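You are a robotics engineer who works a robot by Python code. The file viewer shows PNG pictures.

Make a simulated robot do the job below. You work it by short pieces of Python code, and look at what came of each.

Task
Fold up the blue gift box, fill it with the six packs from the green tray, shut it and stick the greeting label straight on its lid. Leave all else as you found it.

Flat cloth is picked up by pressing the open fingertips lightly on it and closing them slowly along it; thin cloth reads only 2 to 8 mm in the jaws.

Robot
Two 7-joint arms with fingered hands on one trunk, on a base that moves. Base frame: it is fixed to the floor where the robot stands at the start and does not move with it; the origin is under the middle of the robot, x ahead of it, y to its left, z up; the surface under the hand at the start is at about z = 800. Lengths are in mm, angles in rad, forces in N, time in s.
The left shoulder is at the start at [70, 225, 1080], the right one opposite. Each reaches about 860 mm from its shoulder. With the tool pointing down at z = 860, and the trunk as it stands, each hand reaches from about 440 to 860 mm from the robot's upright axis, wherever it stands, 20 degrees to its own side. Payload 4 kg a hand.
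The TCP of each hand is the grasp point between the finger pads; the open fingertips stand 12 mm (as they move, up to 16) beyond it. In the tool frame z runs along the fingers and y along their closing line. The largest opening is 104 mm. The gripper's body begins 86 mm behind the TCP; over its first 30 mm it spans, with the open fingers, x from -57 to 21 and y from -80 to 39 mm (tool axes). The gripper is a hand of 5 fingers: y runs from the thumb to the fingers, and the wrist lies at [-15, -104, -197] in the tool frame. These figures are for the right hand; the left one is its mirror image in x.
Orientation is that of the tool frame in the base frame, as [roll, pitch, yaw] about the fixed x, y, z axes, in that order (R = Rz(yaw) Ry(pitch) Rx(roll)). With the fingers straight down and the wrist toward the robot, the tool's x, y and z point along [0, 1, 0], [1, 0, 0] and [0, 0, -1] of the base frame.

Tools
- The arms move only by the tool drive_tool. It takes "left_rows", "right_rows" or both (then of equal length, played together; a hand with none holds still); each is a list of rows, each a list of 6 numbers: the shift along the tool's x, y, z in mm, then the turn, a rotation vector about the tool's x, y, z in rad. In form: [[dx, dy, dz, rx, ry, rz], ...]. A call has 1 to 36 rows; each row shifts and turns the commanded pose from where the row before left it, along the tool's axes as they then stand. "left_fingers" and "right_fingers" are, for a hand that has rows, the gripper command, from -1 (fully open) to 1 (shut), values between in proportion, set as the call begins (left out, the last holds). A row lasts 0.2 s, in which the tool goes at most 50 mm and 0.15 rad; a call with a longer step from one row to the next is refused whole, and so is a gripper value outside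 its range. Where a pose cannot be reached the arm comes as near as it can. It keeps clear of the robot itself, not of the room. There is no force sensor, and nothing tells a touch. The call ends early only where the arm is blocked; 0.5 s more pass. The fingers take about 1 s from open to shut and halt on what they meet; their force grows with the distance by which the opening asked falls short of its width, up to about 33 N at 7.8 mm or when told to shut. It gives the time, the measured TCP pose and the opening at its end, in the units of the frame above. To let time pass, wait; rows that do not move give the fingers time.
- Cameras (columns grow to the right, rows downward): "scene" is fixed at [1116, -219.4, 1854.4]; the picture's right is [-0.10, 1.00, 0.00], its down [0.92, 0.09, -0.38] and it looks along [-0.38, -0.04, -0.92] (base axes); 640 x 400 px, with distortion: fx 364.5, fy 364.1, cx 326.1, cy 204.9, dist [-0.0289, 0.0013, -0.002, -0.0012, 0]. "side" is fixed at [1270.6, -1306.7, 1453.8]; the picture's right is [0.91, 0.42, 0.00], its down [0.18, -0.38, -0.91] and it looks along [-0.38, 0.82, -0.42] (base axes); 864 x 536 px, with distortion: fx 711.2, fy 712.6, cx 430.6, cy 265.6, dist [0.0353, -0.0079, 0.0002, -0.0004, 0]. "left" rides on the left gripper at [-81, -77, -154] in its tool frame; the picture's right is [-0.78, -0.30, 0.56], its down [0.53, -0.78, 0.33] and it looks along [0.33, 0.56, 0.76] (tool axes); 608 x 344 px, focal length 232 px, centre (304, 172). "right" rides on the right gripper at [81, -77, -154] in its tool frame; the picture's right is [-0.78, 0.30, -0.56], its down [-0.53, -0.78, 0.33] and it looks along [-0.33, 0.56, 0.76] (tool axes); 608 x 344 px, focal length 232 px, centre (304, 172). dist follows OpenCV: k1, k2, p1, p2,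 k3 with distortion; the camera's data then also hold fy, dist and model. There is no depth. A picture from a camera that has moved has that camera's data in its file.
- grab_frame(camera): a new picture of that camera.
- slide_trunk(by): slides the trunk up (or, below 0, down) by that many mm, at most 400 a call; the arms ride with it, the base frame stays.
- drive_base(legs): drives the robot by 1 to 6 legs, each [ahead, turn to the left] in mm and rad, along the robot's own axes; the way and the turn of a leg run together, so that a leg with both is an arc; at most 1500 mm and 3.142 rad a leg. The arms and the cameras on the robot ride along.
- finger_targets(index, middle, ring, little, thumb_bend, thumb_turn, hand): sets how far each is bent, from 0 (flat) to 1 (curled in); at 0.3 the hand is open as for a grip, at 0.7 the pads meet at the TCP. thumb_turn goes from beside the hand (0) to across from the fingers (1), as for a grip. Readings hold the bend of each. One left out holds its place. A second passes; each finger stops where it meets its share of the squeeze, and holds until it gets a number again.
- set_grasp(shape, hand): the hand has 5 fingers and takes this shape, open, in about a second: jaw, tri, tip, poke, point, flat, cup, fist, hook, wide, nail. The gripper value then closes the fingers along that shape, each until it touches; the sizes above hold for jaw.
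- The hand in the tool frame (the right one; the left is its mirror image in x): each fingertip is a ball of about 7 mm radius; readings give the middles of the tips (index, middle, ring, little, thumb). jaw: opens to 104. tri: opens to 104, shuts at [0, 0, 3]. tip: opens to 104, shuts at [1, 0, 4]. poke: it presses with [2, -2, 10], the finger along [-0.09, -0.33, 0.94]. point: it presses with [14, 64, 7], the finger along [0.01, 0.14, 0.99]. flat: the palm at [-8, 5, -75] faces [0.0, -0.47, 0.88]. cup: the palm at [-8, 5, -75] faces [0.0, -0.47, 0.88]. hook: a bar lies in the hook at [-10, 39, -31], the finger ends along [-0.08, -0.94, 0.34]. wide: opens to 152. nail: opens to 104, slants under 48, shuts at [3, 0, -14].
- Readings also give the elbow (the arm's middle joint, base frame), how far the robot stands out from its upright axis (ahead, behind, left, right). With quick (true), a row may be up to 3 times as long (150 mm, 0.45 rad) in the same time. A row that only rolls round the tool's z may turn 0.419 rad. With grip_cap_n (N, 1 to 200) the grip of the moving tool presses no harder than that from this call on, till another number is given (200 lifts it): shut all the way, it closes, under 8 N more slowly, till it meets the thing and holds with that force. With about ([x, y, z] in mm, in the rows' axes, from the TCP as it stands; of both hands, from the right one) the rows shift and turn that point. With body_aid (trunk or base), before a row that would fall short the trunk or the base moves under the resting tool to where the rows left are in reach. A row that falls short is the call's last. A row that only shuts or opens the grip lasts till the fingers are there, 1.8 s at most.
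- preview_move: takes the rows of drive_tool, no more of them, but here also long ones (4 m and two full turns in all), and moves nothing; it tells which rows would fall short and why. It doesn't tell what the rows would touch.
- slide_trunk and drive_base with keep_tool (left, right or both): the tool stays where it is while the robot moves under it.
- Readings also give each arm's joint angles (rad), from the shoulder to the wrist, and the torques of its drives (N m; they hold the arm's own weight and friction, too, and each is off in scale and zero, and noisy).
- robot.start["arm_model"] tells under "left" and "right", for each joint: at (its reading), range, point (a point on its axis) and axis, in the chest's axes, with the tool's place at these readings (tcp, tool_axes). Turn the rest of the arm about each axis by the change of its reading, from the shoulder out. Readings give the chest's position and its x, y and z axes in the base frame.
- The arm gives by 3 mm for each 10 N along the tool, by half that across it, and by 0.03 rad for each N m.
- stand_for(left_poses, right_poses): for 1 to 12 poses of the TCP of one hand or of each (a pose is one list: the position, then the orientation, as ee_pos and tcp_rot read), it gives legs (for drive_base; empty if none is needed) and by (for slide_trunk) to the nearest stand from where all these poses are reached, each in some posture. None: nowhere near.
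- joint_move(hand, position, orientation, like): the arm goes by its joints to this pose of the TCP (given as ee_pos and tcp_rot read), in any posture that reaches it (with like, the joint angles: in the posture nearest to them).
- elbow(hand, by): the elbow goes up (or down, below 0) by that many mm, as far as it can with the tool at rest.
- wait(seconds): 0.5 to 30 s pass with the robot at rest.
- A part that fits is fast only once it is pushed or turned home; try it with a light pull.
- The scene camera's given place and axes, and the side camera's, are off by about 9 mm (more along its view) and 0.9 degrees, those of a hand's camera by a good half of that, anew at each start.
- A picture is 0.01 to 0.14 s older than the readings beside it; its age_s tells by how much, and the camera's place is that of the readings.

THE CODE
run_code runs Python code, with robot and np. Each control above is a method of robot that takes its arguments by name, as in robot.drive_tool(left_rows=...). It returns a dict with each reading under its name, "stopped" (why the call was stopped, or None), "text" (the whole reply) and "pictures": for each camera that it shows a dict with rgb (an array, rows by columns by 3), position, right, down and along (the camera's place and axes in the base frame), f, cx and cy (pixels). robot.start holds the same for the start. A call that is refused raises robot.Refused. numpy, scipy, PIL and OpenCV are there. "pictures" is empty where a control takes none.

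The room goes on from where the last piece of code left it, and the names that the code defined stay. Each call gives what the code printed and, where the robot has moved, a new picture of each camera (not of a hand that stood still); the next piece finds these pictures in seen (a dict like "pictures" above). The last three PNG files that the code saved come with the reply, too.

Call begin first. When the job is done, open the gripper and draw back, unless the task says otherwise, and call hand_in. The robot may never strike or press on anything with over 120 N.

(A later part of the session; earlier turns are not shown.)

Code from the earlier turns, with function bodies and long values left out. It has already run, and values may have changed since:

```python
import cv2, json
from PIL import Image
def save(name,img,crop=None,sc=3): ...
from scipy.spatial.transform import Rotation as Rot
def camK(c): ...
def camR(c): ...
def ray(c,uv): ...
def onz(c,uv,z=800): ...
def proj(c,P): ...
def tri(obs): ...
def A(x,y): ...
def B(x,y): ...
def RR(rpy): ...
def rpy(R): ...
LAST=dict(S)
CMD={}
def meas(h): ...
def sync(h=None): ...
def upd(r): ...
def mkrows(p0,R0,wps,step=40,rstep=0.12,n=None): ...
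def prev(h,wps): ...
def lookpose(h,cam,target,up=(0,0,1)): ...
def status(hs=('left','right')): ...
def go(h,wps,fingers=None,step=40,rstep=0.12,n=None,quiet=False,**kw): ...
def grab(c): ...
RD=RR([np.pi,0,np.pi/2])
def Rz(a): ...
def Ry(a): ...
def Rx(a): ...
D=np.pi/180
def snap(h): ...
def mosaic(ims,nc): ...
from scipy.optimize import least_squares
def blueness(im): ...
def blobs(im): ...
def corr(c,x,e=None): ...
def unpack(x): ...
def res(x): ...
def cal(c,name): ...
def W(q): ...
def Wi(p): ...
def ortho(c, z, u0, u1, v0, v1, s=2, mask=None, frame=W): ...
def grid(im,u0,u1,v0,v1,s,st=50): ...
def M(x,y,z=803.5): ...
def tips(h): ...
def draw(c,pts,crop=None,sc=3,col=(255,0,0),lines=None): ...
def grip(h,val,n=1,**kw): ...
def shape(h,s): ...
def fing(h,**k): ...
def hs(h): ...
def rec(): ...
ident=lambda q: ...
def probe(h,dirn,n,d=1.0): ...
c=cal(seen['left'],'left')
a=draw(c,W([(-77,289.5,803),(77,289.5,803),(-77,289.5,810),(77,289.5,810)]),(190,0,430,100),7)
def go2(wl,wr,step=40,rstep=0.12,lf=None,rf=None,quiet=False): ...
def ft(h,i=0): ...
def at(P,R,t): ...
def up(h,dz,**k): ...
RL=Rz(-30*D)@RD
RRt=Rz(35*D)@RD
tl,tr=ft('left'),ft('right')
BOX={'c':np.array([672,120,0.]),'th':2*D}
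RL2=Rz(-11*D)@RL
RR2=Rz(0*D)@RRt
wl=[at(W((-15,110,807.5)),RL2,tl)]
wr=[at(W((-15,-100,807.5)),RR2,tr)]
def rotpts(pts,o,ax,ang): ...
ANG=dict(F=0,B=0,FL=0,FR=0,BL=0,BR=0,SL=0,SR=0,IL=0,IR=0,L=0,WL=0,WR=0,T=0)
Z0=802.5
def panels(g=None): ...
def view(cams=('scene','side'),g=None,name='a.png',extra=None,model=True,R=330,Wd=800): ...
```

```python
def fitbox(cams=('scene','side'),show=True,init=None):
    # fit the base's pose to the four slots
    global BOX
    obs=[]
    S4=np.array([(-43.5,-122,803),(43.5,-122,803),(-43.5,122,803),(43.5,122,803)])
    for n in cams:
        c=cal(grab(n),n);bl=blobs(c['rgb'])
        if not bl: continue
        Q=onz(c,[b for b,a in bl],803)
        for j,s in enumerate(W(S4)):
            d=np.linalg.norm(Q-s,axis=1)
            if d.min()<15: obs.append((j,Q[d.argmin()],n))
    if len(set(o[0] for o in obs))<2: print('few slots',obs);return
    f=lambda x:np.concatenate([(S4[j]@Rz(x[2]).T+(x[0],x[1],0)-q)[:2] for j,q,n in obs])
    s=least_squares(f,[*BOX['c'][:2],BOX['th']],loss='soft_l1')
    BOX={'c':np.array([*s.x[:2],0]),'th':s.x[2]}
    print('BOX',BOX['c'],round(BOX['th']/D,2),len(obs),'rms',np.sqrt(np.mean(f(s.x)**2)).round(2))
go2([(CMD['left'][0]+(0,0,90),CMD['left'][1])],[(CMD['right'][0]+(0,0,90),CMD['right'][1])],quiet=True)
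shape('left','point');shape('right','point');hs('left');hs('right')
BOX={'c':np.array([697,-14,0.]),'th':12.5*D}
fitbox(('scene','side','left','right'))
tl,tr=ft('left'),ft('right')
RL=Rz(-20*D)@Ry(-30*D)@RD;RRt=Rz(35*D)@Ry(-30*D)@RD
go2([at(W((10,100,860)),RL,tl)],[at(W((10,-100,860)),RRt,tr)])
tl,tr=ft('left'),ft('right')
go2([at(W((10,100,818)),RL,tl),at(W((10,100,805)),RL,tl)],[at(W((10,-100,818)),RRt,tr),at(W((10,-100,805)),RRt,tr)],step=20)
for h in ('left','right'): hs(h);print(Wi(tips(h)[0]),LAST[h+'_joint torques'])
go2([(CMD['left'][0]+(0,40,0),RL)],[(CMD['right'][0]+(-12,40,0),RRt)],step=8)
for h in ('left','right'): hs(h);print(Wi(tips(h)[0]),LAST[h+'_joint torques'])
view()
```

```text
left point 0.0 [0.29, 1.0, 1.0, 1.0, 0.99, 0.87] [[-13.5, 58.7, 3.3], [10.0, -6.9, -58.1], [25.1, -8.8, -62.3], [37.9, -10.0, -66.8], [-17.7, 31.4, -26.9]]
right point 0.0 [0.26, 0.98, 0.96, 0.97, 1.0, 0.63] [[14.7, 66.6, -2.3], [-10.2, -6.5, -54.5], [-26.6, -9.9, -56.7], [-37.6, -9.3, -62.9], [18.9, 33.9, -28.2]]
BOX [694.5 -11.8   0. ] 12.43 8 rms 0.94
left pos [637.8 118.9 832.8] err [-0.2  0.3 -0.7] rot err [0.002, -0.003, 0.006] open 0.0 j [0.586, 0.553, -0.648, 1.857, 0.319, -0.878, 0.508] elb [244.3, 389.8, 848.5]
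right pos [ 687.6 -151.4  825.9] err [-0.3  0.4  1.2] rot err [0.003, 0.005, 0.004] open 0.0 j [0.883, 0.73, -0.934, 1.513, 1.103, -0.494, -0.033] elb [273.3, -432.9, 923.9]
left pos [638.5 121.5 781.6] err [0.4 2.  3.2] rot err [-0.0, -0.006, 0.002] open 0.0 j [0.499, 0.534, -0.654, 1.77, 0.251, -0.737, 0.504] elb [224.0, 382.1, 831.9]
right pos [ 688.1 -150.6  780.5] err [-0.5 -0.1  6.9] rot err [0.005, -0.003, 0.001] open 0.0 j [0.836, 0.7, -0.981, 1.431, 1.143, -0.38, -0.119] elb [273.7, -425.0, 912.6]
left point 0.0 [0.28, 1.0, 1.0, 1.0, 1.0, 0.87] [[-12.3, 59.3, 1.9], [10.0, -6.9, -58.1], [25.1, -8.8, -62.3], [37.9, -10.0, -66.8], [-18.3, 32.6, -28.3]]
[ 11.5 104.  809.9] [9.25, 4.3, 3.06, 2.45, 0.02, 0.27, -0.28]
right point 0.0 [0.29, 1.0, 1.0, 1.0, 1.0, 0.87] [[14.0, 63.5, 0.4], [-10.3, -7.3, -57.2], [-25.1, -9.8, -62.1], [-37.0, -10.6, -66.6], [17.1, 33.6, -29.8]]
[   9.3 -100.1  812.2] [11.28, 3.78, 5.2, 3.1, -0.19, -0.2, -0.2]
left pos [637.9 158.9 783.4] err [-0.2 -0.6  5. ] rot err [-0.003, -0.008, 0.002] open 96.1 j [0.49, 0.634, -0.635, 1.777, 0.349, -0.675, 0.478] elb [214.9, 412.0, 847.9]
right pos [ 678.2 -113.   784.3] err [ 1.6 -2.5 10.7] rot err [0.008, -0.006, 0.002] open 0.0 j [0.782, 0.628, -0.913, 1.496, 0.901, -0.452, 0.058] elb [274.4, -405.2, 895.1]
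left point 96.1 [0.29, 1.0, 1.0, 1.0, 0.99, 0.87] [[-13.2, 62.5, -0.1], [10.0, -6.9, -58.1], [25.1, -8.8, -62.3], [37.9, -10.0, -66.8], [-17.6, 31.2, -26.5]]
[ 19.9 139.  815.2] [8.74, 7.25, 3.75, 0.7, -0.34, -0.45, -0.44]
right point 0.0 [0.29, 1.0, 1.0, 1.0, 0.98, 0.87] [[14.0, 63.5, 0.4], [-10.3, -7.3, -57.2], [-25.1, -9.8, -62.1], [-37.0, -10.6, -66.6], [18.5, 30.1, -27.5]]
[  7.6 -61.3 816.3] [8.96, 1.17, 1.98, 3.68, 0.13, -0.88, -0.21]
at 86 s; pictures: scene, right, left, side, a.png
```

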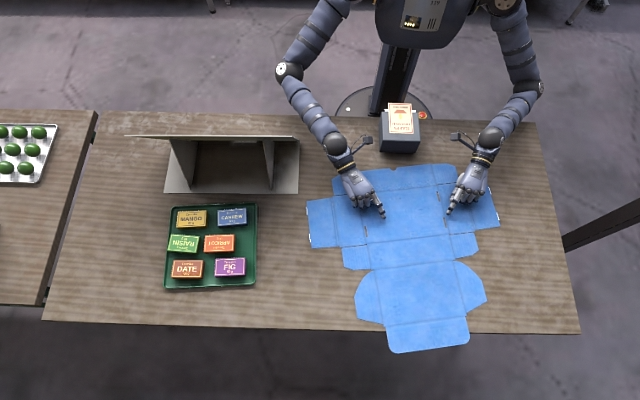

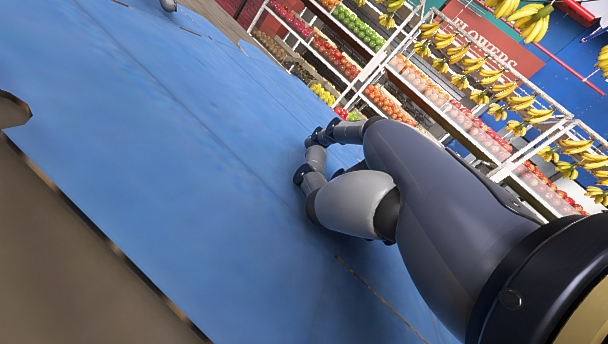

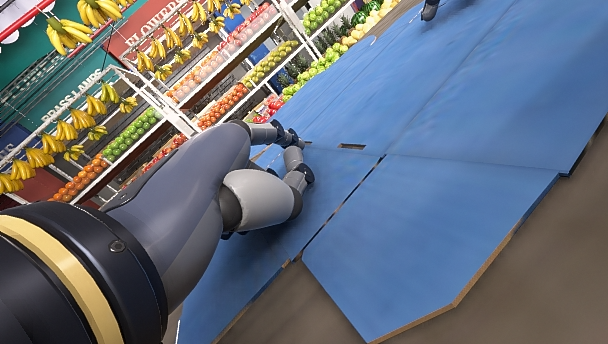

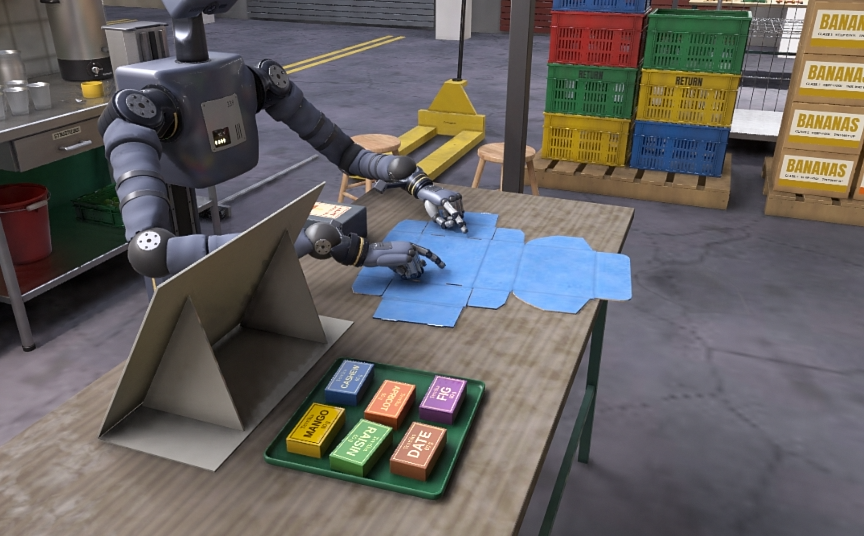

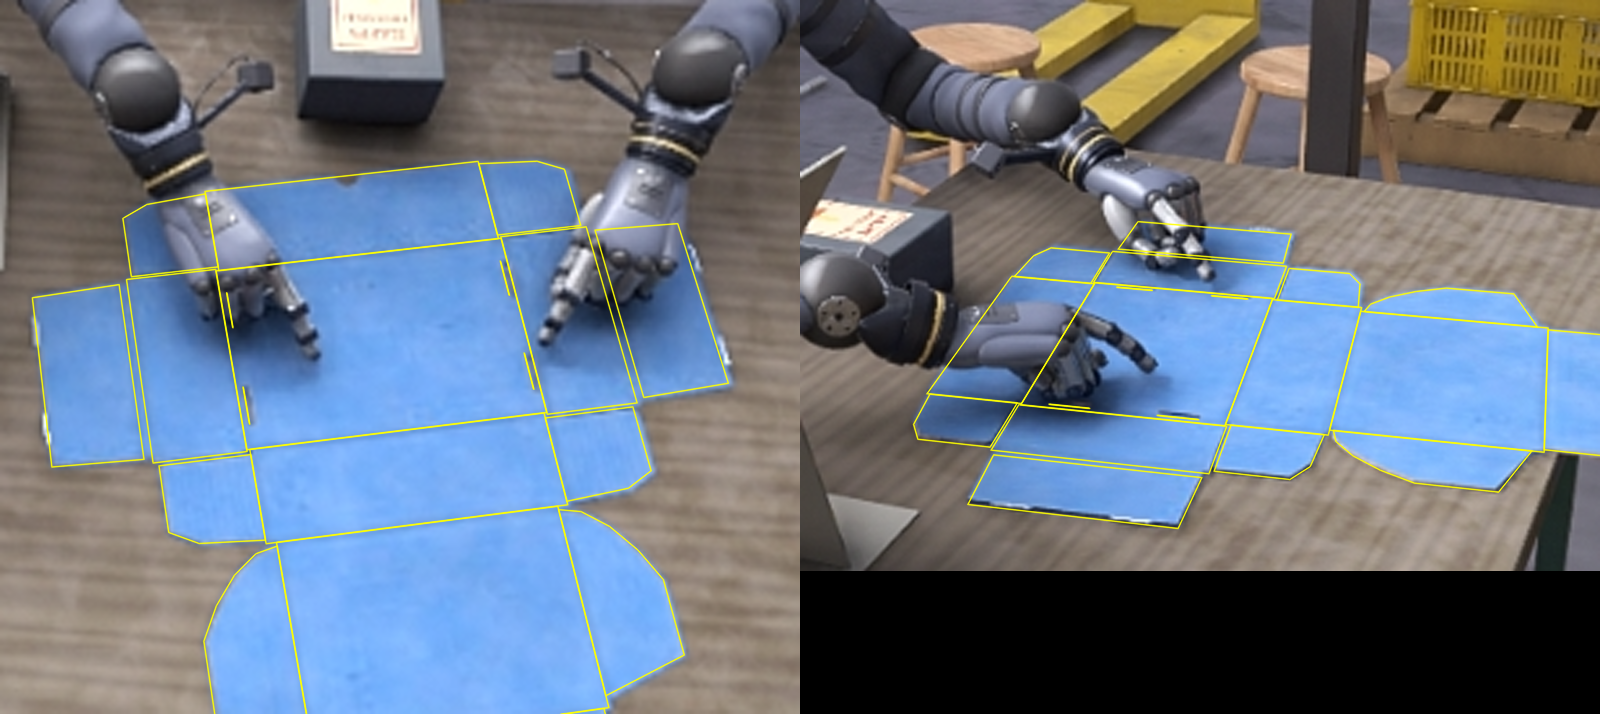

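```python
go2([(CMD['left'][0]+(0,0,120),CMD['left'][1])],[(CMD['right'][0]+(0,0,120),CMD['right'][1])],quiet=True)
pl=np.array([600,150,980.])
pr,Rr_=lookpose('right',np.array([500,-130,1090.]),(720,120,1010))
print(pr,rpy(Rr_),pr+Rr_@np.array([-15,-104,-197]))
prev('right',[(pr,Rr_)])
go2([(pl,RD)],[(pr,Rr_)])
ims=[]
def toolview(cam,h,s=2.6):
    c=cal(grab(cam),cam);p,R=meas(h)
    fr=lambda q: p+np.stack([q[:,2],-q[:,1],-q[:,0]],1)@R.T
    ex=(-30,150,-120,110)
    im=ortho(c,0,*ex,s,frame=fr).copy()
    for a in range(-20,150,20):
        y=int((ex[1]-a)*s);cv2.line(im,(0,y),(im.shape[1],y),(255,255,0) if a else (255,0,0),1);cv2.putText(im,str(-a),(2,y-2),0,.4,(255,255,255),1)
    for a in range(-100,120,20):
        x=int((ex[3]+a)*s);cv2.line(im,(x,0),(x,im.shape[0]),(255,255,0) if a else (255,0,0),1);cv2.putText(im,str(a),(x+2,12),0,.4,(255,255,255),1)
    base=ortho(c,0,*ex,s,frame=fr);im=(0.35*im+0.65*base).astype(np.uint8)
    for t in LAST[h+'_fingertips']: cv2.circle(im,(int((ex[3]+t[1])*s),int((ex[1]+t[2])*s)),2,(255,0,0),-1)
    return im
ims.append(toolview('right','left'))
shape('left','poke');ims.append(toolview('right','left'))
shape('left','jaw');ims.append(toolview('right','left'))
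grip('left',1);ims.append(toolview('right','left'))
shape('left','nail');grip('left',0.2);ims.append(toolview('right','left'))
fing('left',index=0.1);hs('left');ims.append(toolview('right','left'))
Image.fromarray(mosaic(ims,3)).save('a.png')
```

```text
[ 614.8    0.5 1012.6] [ 2.2 -0.6  2.7] [ 548.8 -211.4 1037.1]
every row is in reach
right fingertips at the last pose, as now bent (base frame): [[649.0, 27.0, 1061.0], [616.0, -55.0, 1031.0], [625.0, -67.0, 1024.0], [633.0, -75.0, 1018.0], [623.0, -5.0, 1056.0]]
left pos [600.6 151.5 977.7] err [ 0.6  1.5 -2.3] rot err [0.004, 0.001, -0.001] open 96.1 j [1.166, 0.445, -0.677, 1.751, 0.679, -1.868, 0.719] elb [354.9, 354.3, 973.5]
right pos [ 616.2    1.7 1012.9] err [1.4 1.2 0.3] rot err [-0.0, -0.0, 0.0] open 0.0 j [0.909, 0.489, -0.654, 1.567, 1.747, -0.668, -0.079] elb [311.6, -367.0, 909.1]
left fingers 70.8 [0.35, 0.93, 0.95, 0.96, 0.41, 1.0] [[-7.7, 56.9, -4.4], [9.4, -4.8, -47.2], [25.5, -7.2, -54.9], [36.0, -7.2, -62.1], [-0.8, -27.8, -15.4]]
at 100 s; pictures: scene, right, left, side, a.png
```

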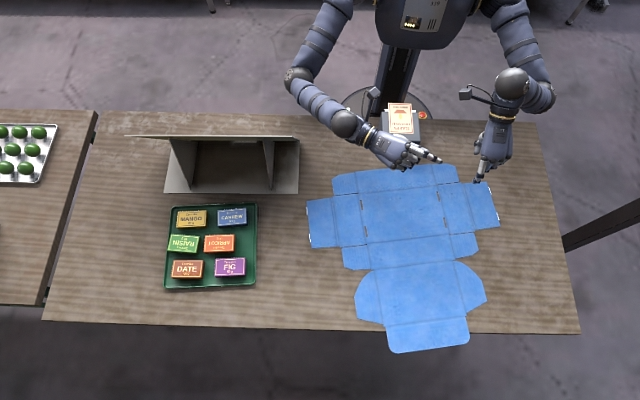

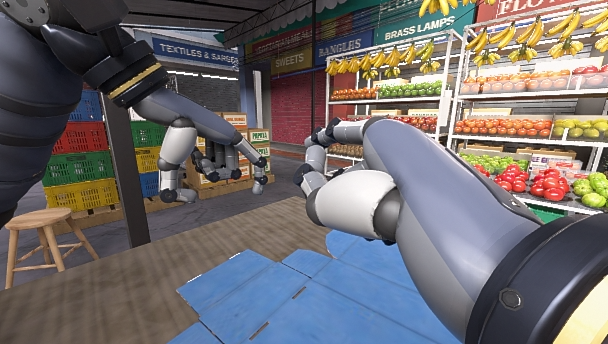

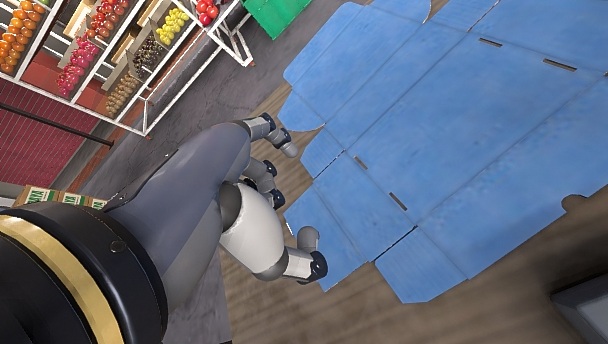

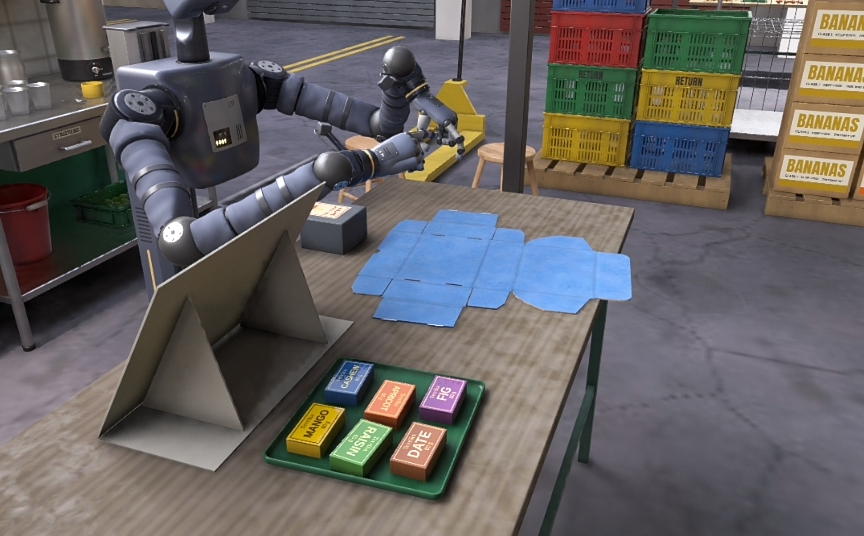

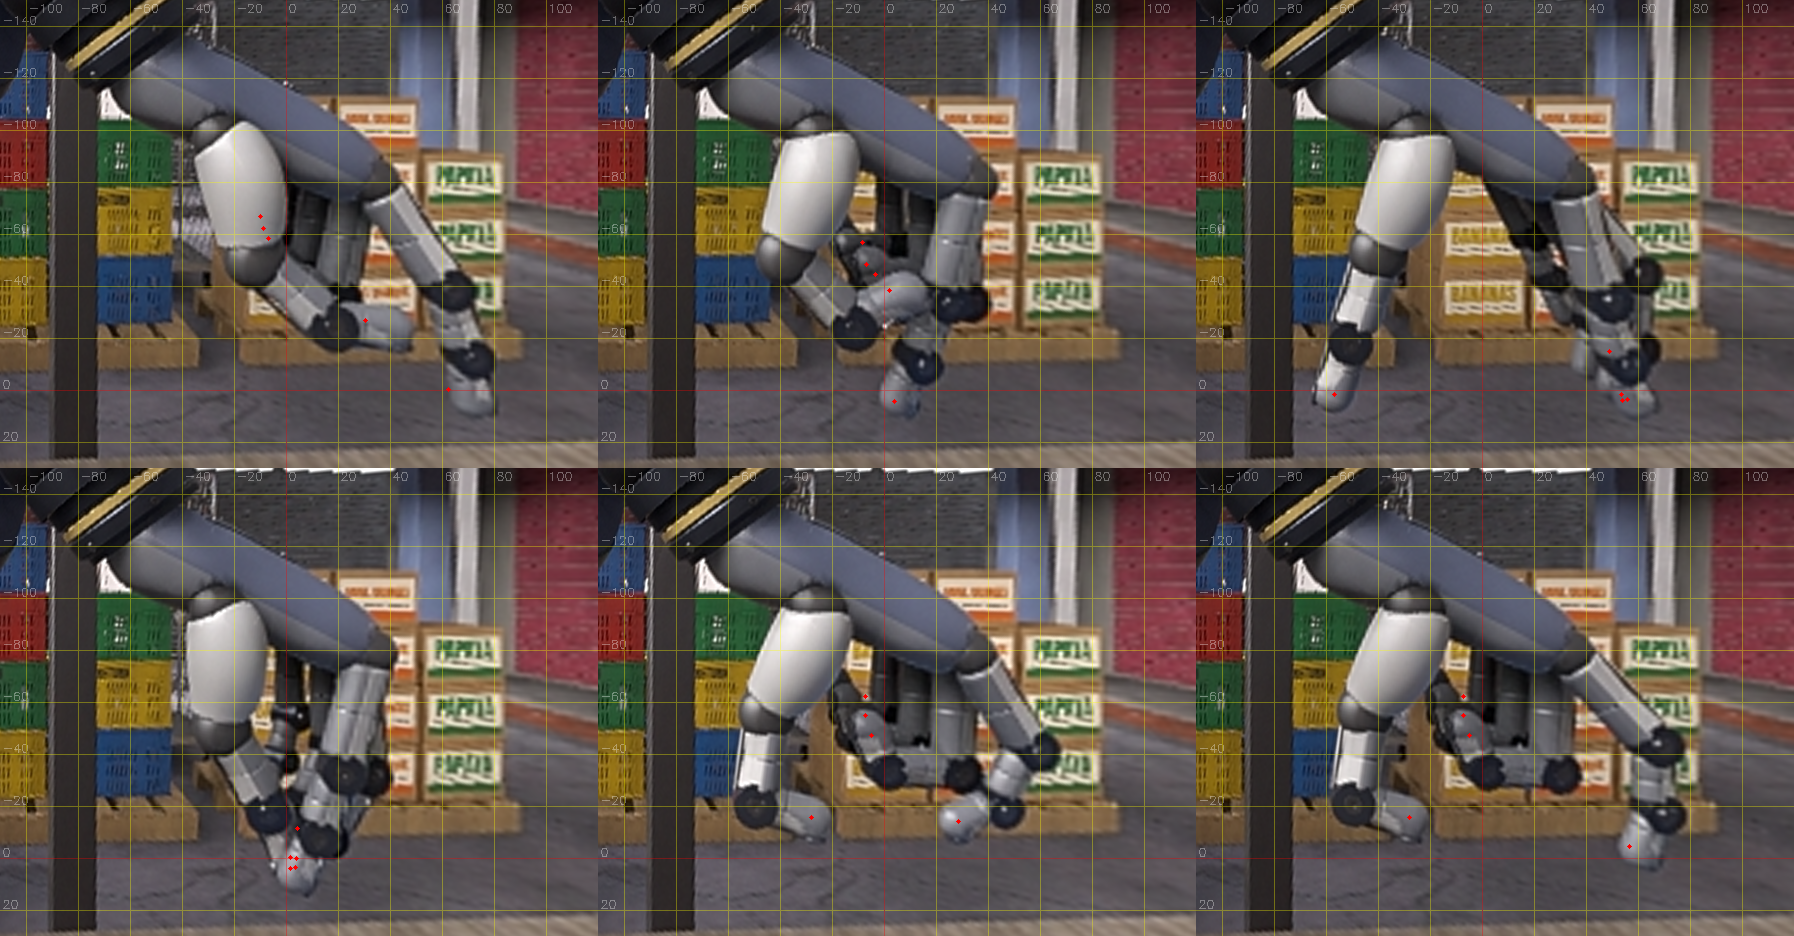

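```python
RL=Rz(-15*D)@RD;RRt=Rz(35*D)@RD
go2([(np.array([600,150,930.]),RL)],[(np.array([610,-170,930.]),RRt)],quiet=True)
shape('left','flat');shape('right','flat');hs('left');hs('right')
fitbox(('scene','side','left','right'))
tl,tr=ft('left',1),ft('right',1)
go2([at(W((10,100,820)),RL,tl),at(W((10,100,803)),RL,tl)],[at(W((10,-100,820)),RRt,tr),at(W((10,-100,803)),RRt,tr)],step=20)
for h in ('left','right'): hs(h);print(Wi(tips(h)[:3]).ravel(),LAST[h+'_joint torques'])
go2([(CMD['left'][0]+(0,30,0),RL)],[(CMD['right'][0]+(-8,30,0),RRt)],step=6)
for h in ('left','right'): hs(h);print(Wi(tips(h)[:3]).ravel(),LAST[h+'_joint torques'])
view()
```

```text
left flat 0.0 [0.0, 0.0, 0.0, 0.0, 0.7, 0.0] [[-11.8, 96.6, -23.7], [11.1, 106.2, -20.3], [33.3, 98.6, -23.7], [54.7, 76.5, -36.9], [-39.9, 56.2, -47.5]]
right flat 96.0 [0.02, 0.02, 0.05, 0.15, 0.33, 0.08] [[11.1, 94.0, -21.0], [-11.4, 103.8, -15.9], [-32.9, 91.9, -17.5], [-53.4, 67.5, -27.9], [41.4, 57.5, -46.8]]
BOX [694.6  -9.2   0. ] 12.0 12 rms 1.06
left pos [578.8 107.7 783.4] err [0.7 0.2 0.7] rot err [0.0, -0.014, 0.004] open 0.0 j [0.761, 0.494, -0.806, 1.805, 0.531, -1.408, 0.599] elb [285.1, 370.3, 875.8]
right pos [ 633.3 -156.   789.2] err [-0.3 -0.9  2.1] rot err [-0.001, -0.002, 0.003] open 96.0 j [1.082, 0.672, -1.114, 1.496, 1.11, -1.026, 0.12] elb [311.3, -416.9, 962.2]
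left flat 0.0 [0.0, 0.0, 0.0, 0.0, 0.7, 0.0] [[-12.2, 95.7, -25.2], [10.5, 108.4, -23.2], [33.3, 98.6, -23.7], [54.7, 76.5, -36.9], [-39.9, 56.2, -47.5]]
[ -9.4  84.5 809.8  12.2  99.  808.1  13.7 123.8 808.6] [11.82, 3.15, 4.2, 1.56, -0.23, 0.33, -0.17]
right flat 96.0 [0.0, 0.0, 0.01, 0.01, 0.7, 0.0] [[12.0, 96.2, -26.0], [-11.3, 106.2, -19.8], [-32.7, 97.1, -24.3], [-54.1, 74.8, -35.7], [41.2, 55.9, -46.9]]
[  -6.8  -81.9  815.2   11.6  -99.4  809.1   11.6 -122.6  813.6] [15.48, 2.89, 8.02, 3.39, -0.22, 0.51, -0.02]
left pos [578.7 136.9 783.9] err [ 0.6 -0.6  1.2] rot err [-0.002, -0.02, -0.006] open 0.0 j [0.738, 0.564, -0.768, 1.822, 0.581, -1.372, 0.552] elb [276.2, 388.4, 881.8]
right pos [ 625.8 -124.4  789.2] err [0.2 0.7 2.1] rot err [0.002, -0.002, -0.002] open 96.0 j [1.079, 0.628, -1.127, 1.532, 1.044, -1.047, 0.209] elb [321.9, -404.5, 958.1]
left flat 0.0 [0.0, 0.0, 0.0, 0.0, 0.7, 0.0] [[-12.6, 96.4, -23.9], [10.7, 108.6, -21.9], [33.3, 98.6, -23.7], [54.7, 76.5, -36.9], [-39.9, 56.2, -47.5]]
[ -3.6 111.7 809.6  18.  126.8 808.   19.4 151.4 809.6] [11.49, 4.89, 4.28, 0.47, -0.15, -0.38, -0.12]
right flat 96.0 [0.0, 0.0, 0.01, 0.01, 0.7, 0.0] [[12.0, 96.2, -26.0], [-10.0, 105.5, -19.7], [-32.7, 97.1, -24.3], [-54.1, 74.8, -35.7], [41.2, 55.9, -46.9]]
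[ -7.3 -49.9 815.5   9.8 -66.6 809.2  10.9 -90.8 813.7] [14.83, 2.02, 7.41, 3.55, -0.09, 0.36, -0.06]
at 108 s; pictures: scene, right, left, side, a.png
```

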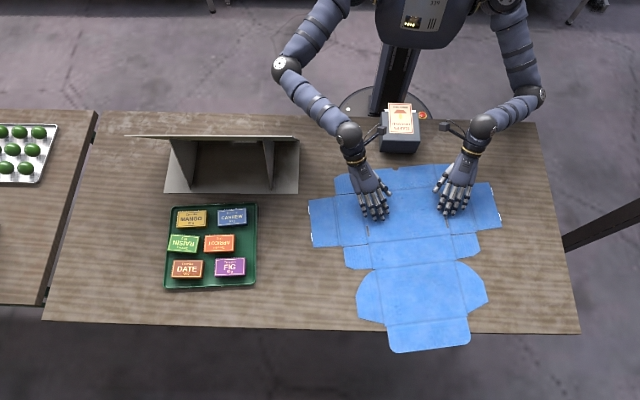

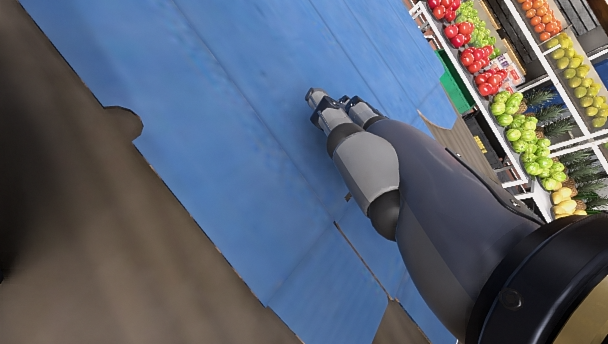

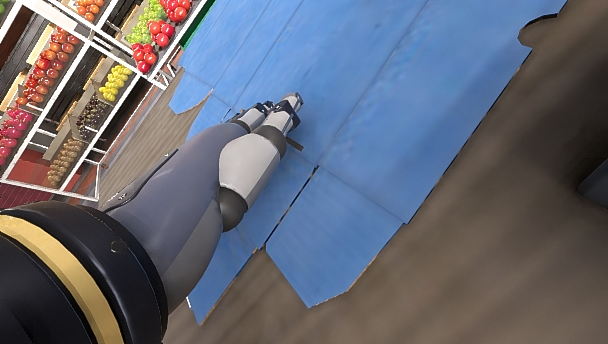

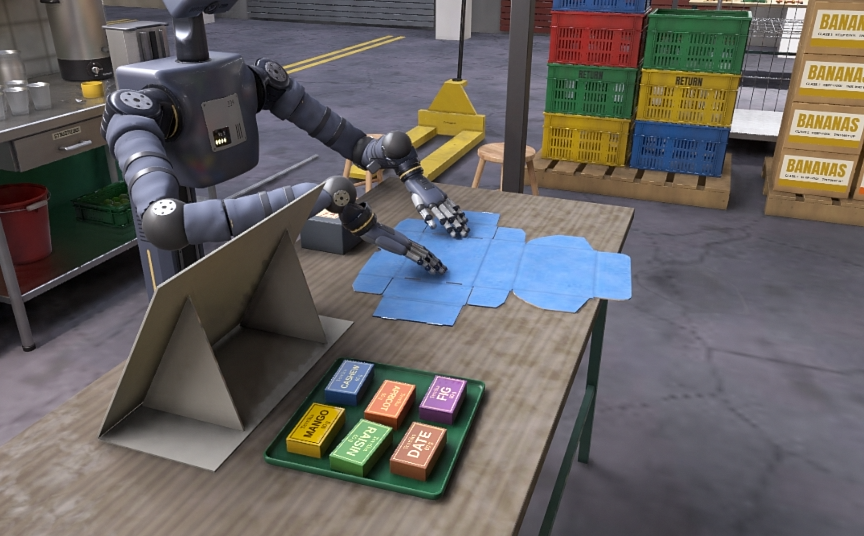

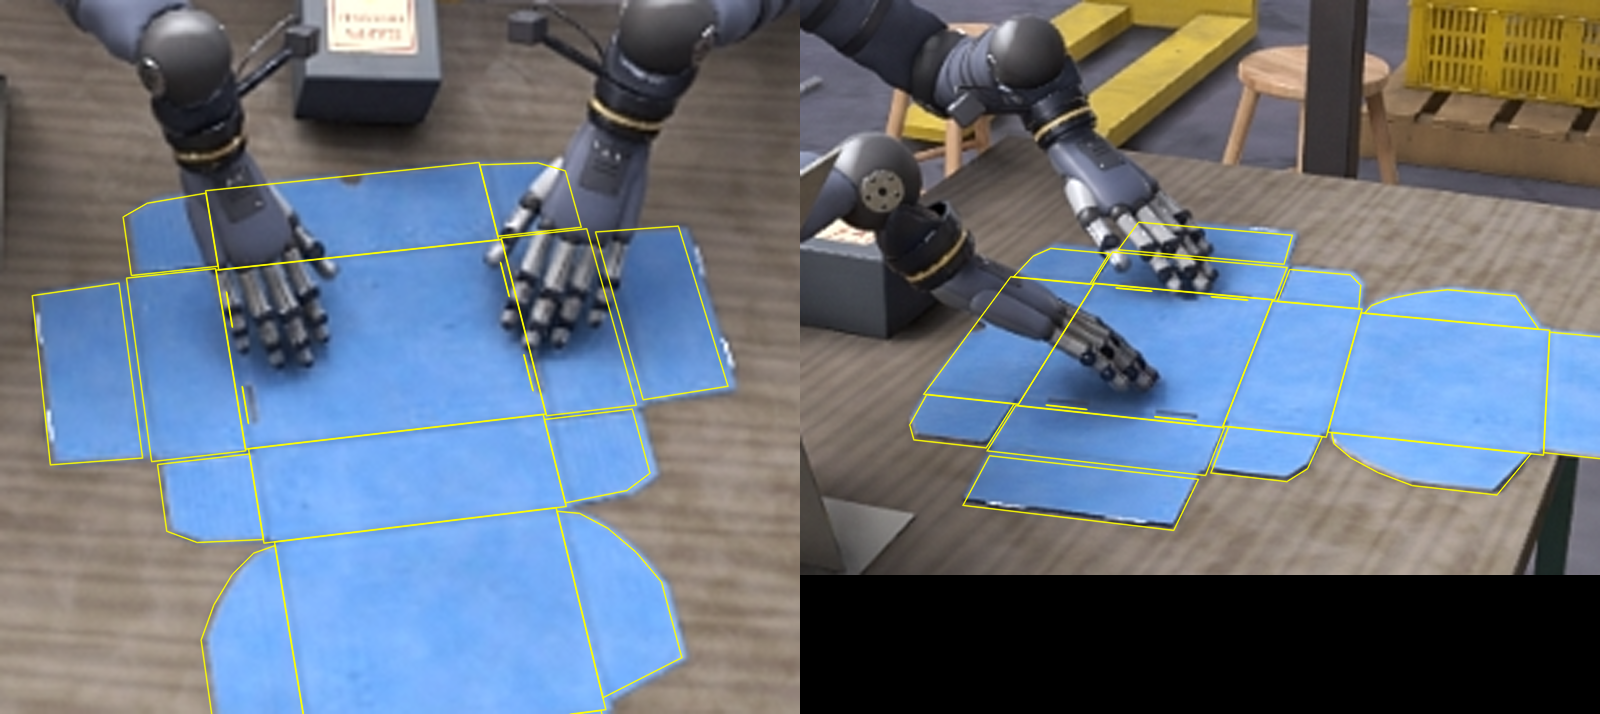

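```python
go2([(CMD['left'][0]+(0,0,120),CMD['left'][1])],[(CMD['right'][0]+(0,0,120),CMD['right'][1])],quiet=True)
shape('right','poke');grip('right',1);shape('left','nail');grip('left',0.2);fing('left',index=0.95)
hs('left');hs('right')
BOX['c']=BOX['c']+(0,4,0)
fitbox(('scene','side','left','right'))
def RB(yaw=0,pitch=0,roll=0): # tool orientation relative to the box: yaw left, pitch = fingers forward, roll about the heading
    return Rz(BOX['th']+yaw*D)@Ry(-pitch*D)@Rx(roll*D)@RD
tr=ft('right');tl=ft('left',4)
RRt=RB(30);RL=RB(-20)
wr=[at(W((35,-70,850)),RRt,tr),at(W((35,-70,806.5)),RRt,tr)]
prev('right',wr)
go2([at(W((-178,105,900)),RL,tl),at(W((-178,105,820)),RL,tl)],wr,step=25)
go('left',[at(W((-178,105,808)),RL,tl)],step=10)
hs('left');print(Wi(tips('left')[4]),Wi(tips('right')[0]))
view(('scene','side','left','right'))
```

```text
left fingers 16.7 [0.88, 0.93, 0.95, 0.96, 0.42, 1.0] [[-5.1, -5.9, -36.5], [8.6, -3.9, -46.9], [24.8, -6.7, -54.9], [36.7, -7.7, -60.4], [-1.1, -27.9, -15.1]]
right poke 0.0 [0.71, 0.93, 0.95, 0.96, 1.0, 1.0] [[1.8, 1.7, 3.2], [-9.2, -2.1, -48.0], [-24.6, -6.9, -54.9], [-38.9, -8.6, -61.6], [6.5, -2.8, -41.0]]
BOX [693.6  -3.7   0. ] 11.45 10 rms 1.59
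every row is in reach
right fingertips at the last pose, as now bent (base frame): [[741.0, -66.0, 807.0], [746.0, -76.0, 857.0], [753.0, -91.0, 865.0], [761.0, -102.0, 872.0], [736.0, -65.0, 851.0]]
left pos [527.9  61.5 803.3] err [ 1.9  0.7 -1.6] rot err [0.0, -0.004, -0.002] open 23.3 j [0.799, 0.424, -0.918, 1.969, 0.431, -1.635, 0.873] elb [298.0, 348.0, 874.3]
right pos [741.7 -67.5 815.1] err [0.  0.3 5.4] rot err [0.004, -0.007, 0.004] open 0.0 j [1.283, 0.188, -1.065, 0.738, 1.237, -1.018, -0.318] elb [387.4, -271.1, 998.1]
left pos [526.2  61.4 792.5] err [ 0.2  0.6 -0.4] rot err [0.0, -0.004, -0.001] open 23.3 j [0.78, 0.428, -0.929, 1.96, 0.414, -1.609, 0.874] elb [291.6, 347.0, 871.7]
left fingers 23.3 [0.95, 0.93, 0.95, 0.96, 0.42, 1.0] [[-4.5, -11.8, -49.0], [8.6, -3.9, -46.9], [24.8, -6.7, -54.9], [36.7, -7.7, -60.4], [-1.1, -27.9, -15.1]]
[-177.7  105.5  807.5] [ 33.3 -70.5 811.8]
at 119 s; pictures: scene, right, left, side, a.png
```

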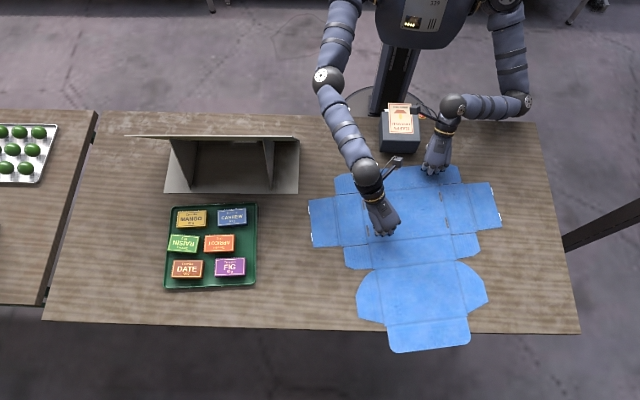

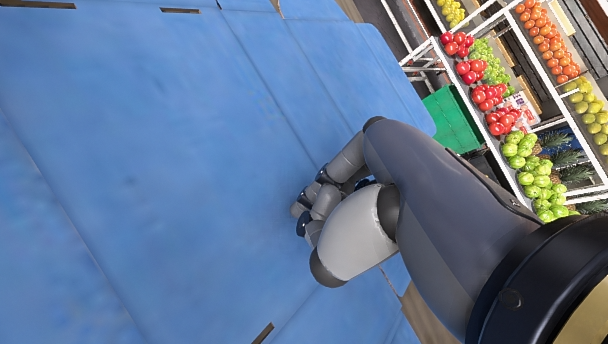

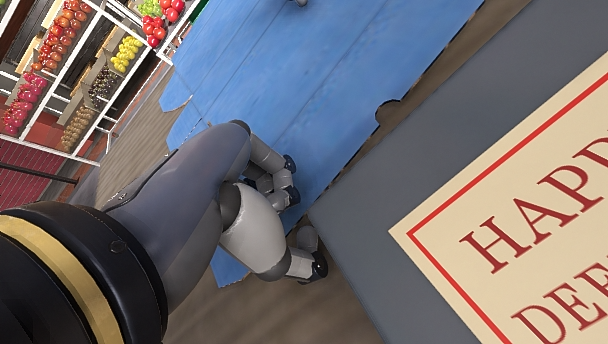

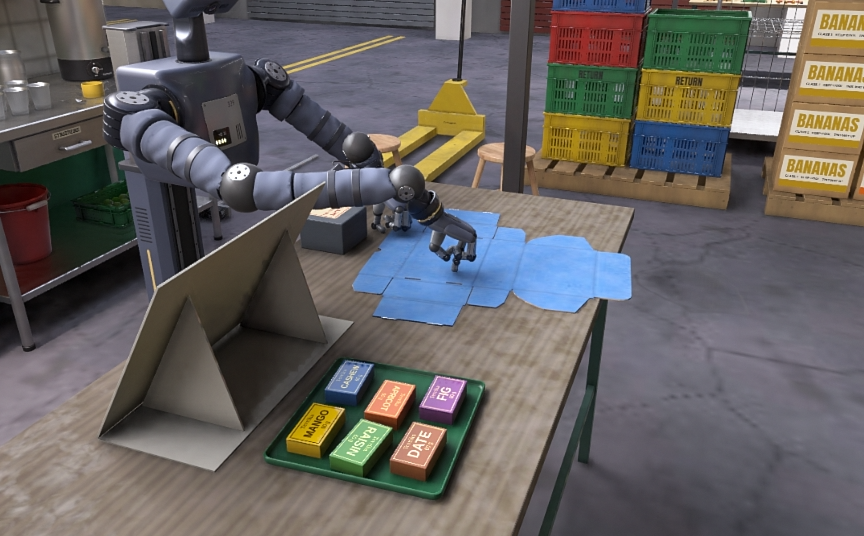

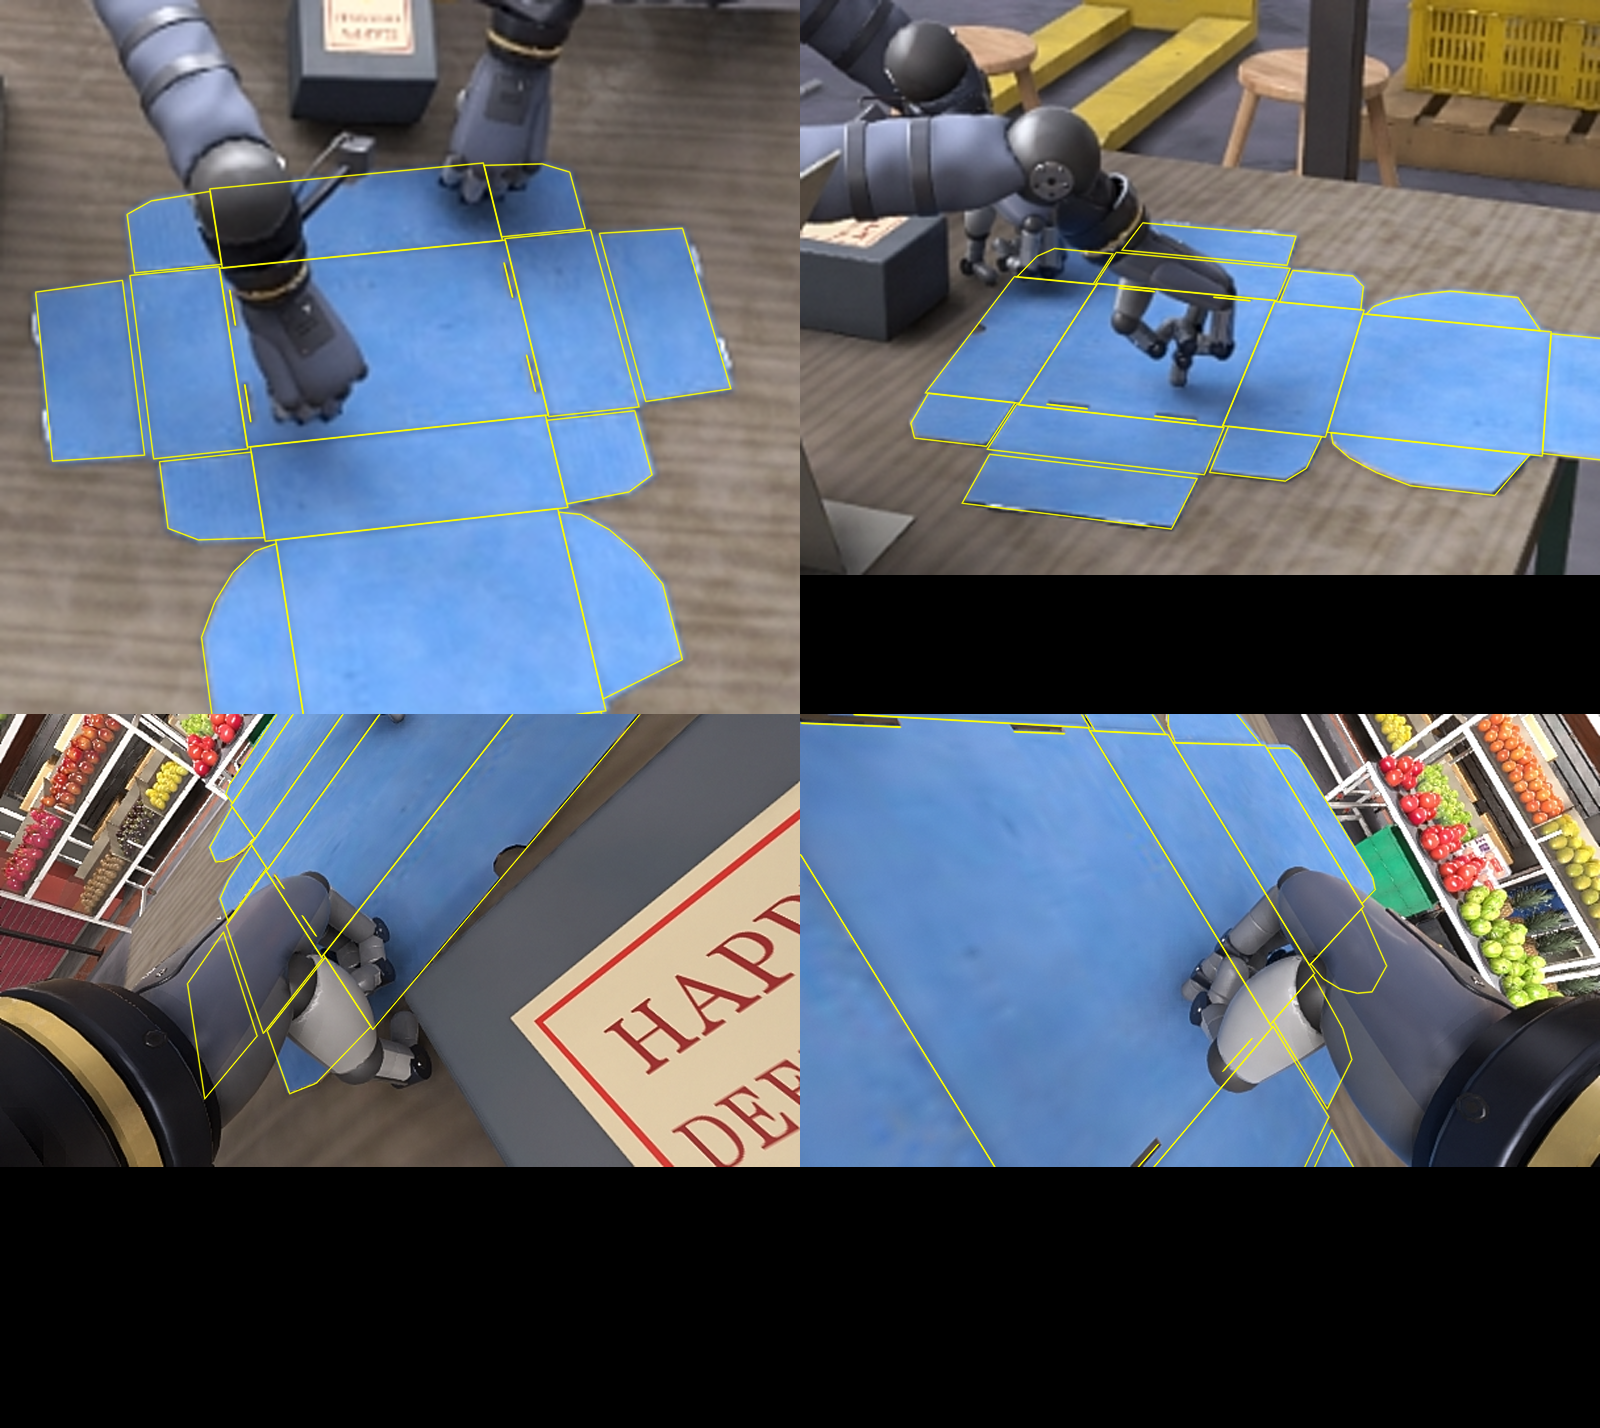

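```python
def crop(h,box=(250,170,380,290),s=3): 
    x0,y0,x1,y1=box
    if h=='right': x0,x1=608-x1,608-x0
    return cv2.resize(grab(h)['rgb'][y0:y1,x0:x1],None,fx=s,fy=s,interpolation=cv2.INTER_CUBIC)
ims=[]
for u,z in ((-178,806.5),(-169,806.5),(-165,806.5),(-162,806.5),(-159,806.5),(-159,812),(-159,818),(-157,825)):
    go('left',[at(W((u,105,z)),RL,tl)],step=4,quiet=True)
    print(u,z,Wi(tips('left')[4]),ft('left',4),LAST['left_joint torques']);ims.append(crop('left'))
Image.fromarray(mosaic(ims,4)).save('a.png')
```

```text
-178 806.5 [-177.8  105.5  807.4] [ -1.1 -27.9 -15.1] [11.35, 1.66, 3.9, 1.74, -0.41, 0.44, -0.17]
-169 806.5 [-171.6  106.7  807.9] [ -0.7 -29.2 -15. ] [12.08, 2.14, 4.12, 1.0, -0.66, 0.43, -0.26]
-165 806.5 [-165.4  104.8  807.9] [ -2.  -28.3 -14.7] [12.38, 2.48, 4.11, 1.16, -0.77, 0.4, -0.23]
-162 806.5 [-165.2  105.1  808.6] [ -2.  -28.3 -14.7] [13.13, 2.23, 4.8, 0.41, -0.98, 0.61, -0.27]
-159 806.5 [-160.3  105.4  808.6] [ -2.  -28.3 -14.7] [13.39, 2.89, 4.76, 0.25, -1.01, 0.52, -0.29]
-159 812 [-158.6  105.   811.5] [ -2.  -28.3 -14.7] [15.41, 1.77, 5.84, 2.71, -0.77, 0.63, -0.24]
-159 818 [-159.7  107.9  816.9] [ -1.2 -28.6 -15.2] [14.67, 0.48, 5.14, 2.69, -0.45, 0.49, -0.22]
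-157 825 [-157.1  107.   824.8] [ -1.2 -28.6 -15.2] [14.33, 1.48, 5.18, 2.45, -0.55, 0.6, -0.19]
at 124 s; pictures: scene, left, side, a.png
```

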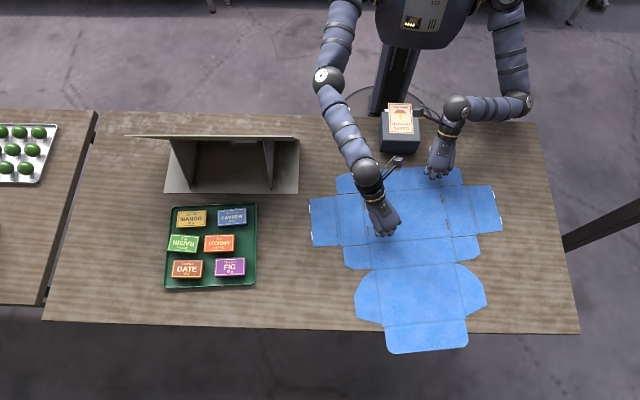

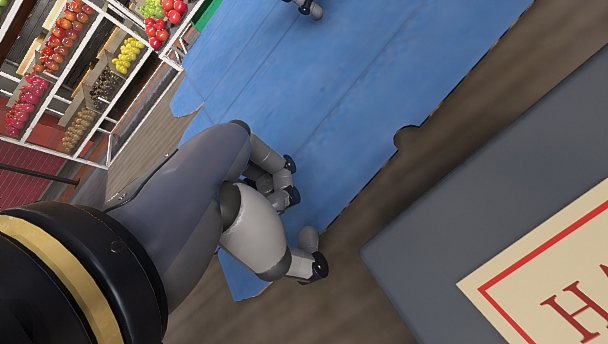

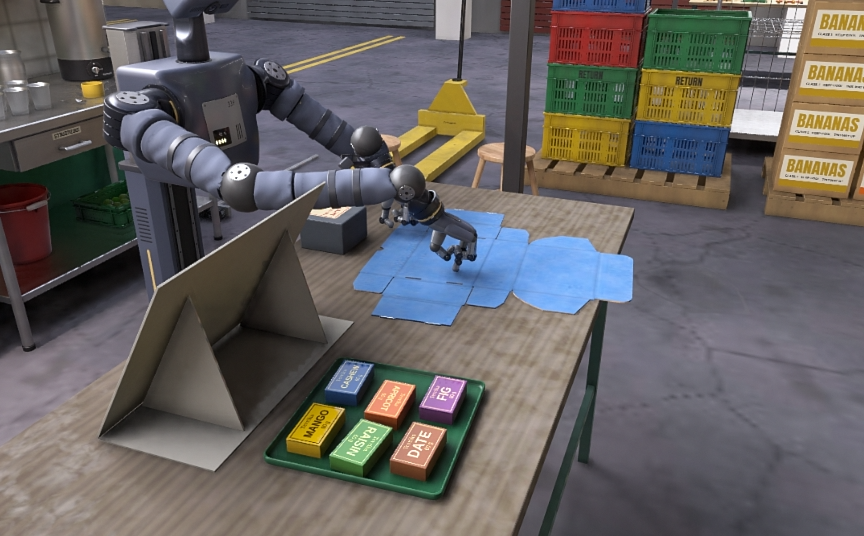

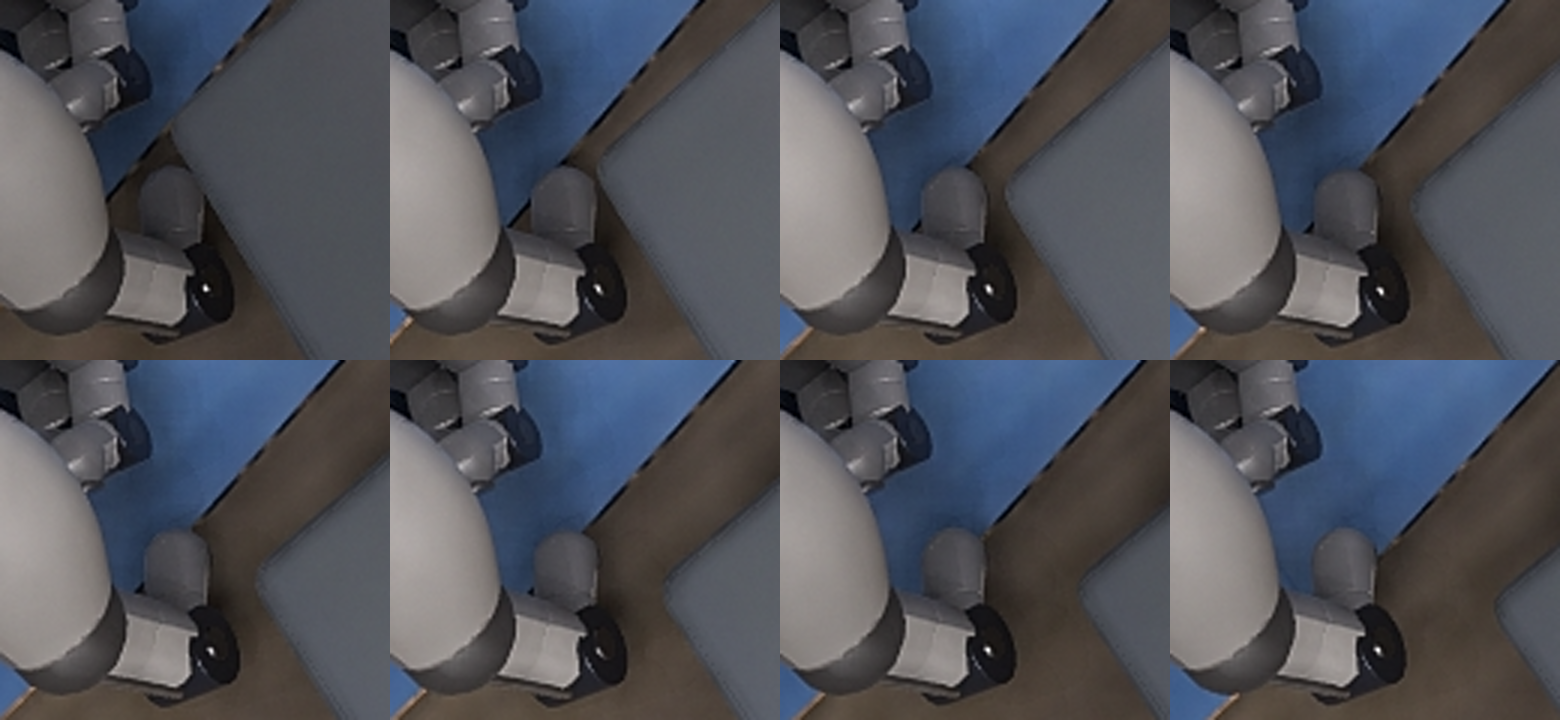

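```python
go2([at(W((-178,105,840)),RL,tl)],[(CMD['right'][0]+(-20,0,50),RRt)],quiet=True)
shape('right','jaw');grip('right',-1);hs('right')
fitbox(('scene','side','left','right'))
RRt=RB(35);RL=RB(-25)
wr=[(W((5,-45,840)),RRt),(W((5,-45,808)),RRt)]
prev('right',wr)
tl=ft('left',4)
go2([at(W((-178,105,830)),RL,tl),at(W((-178,105,820)),RL,tl)],wr,step=15)
hs('right');print(Wi(tips('right')))
ims=[]
for u,z in ((-176,806),(-167,806),(-164,806),(-161,806),(-158,806),(-158,811),(-158,817),(-156,825)):
    go('left',[at(W((u,105,z)),RL,tl)],step=4,quiet=True)
    print(u,z,Wi(tips('left')[4]),ft('left',4),LAST['left_joint torques']);ims.append(crop('left'))
Image.fromarray(mosaic(ims,4)).save('a.png')
```

```text
right jaw 103.0 [0.31, 0.3, 0.3, 0.31, 0.3, 0.97] [[6.4, 57.4, 2.9], [-11.1, 58.6, 3.9], [-28.1, 59.3, 0.8], [-43.4, 56.9, -18.5], [0.1, -60.5, 2.4]]
BOX [696.2  -0.4   0. ] 10.54 6 rms 0.96
every row is in reach
right fingertips at the last pose, as now bent (base frame): [[745.0, 1.0, 805.0], [759.0, -9.0, 804.0], [771.0, -21.0, 808.0], [780.0, -33.0, 827.0], [668.0, -87.0, 806.0]]
left pos [531.1  65.9 804. ] err [ 1.1  1.6 -0.8] rot err [0.003, -0.004, 0.001] open 23.1 j [0.794, 0.456, -0.897, 1.955, 0.494, -1.56, 0.763] elb [296.0, 357.5, 876.4]
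right pos [710.9 -43.5 814. ] err [1.5 0.2 6. ] rot err [0.01, -0.017, 0.001] open 103.0 j [1.234, 0.248, -1.093, 0.949, 1.218, -1.026, -0.236] elb [379.1, -287.3, 983.9]
right jaw 103.0 [0.31, 0.3, 0.3, 0.32, 0.3, 0.97] [[6.4, 57.4, 2.9], [-11.9, 57.7, 4.0], [-28.1, 59.3, 0.8], [-44.0, 55.9, -18.6], [0.1, -60.5, 2.4]]
[[ 49.9  -6.8 812.2]
 [ 60.7 -21.6 811.2]
 [ 71.2 -34.  814.5]
 [ 77.2 -49.1 833.9]
 [-43.  -79.8 810.4]]
-176 806 [-175.2  105.3  808. ] [ -1.2 -28.6 -15.2] [11.6, 1.89, 3.99, 0.61, -0.52, 0.27, -0.31]
-167 806 [-167.   105.9  809.6] [ -2.3 -29.  -15.8] [12.71, 1.98, 4.49, 1.07, -0.57, 0.52, -0.28]
-164 806 [-166.   105.4  808.3] [ -2.3 -29.  -15.8] [12.46, 2.72, 4.69, 1.03, -0.55, 0.59, -0.31]
-161 806 [-163.5  105.9  807.6] [ -2.3 -29.  -15.8] [12.81, 2.36, 4.51, -0.05, -0.9, 0.54, -0.33]
-158 806 [-159.1  105.9  808.3] [ -2.3 -29.  -15.8] [12.55, 2.82, 4.55, 0.21, -1.1, 0.85, -0.23]
-158 811 [-159.1  107.4  809.1] [ -1.4 -29.9 -15.4] [15.12, 2.22, 6.12, 2.13, -0.92, 1.04, -0.24]
-158 817 [-158.8  107.5  814.2] [ -1.2 -29.8 -14.5] [15.96, 0.86, 6.18, 2.75, -0.78, 1.12, -0.16]
-156 825 [-157.1  107.6  821.8] [ -1.8 -30.3 -13.9] [16.81, 0.87, 6.61, 2.5, -0.98, 1.17, -0.15]
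at 135 s; pictures: scene, right, left, side, a.png
```

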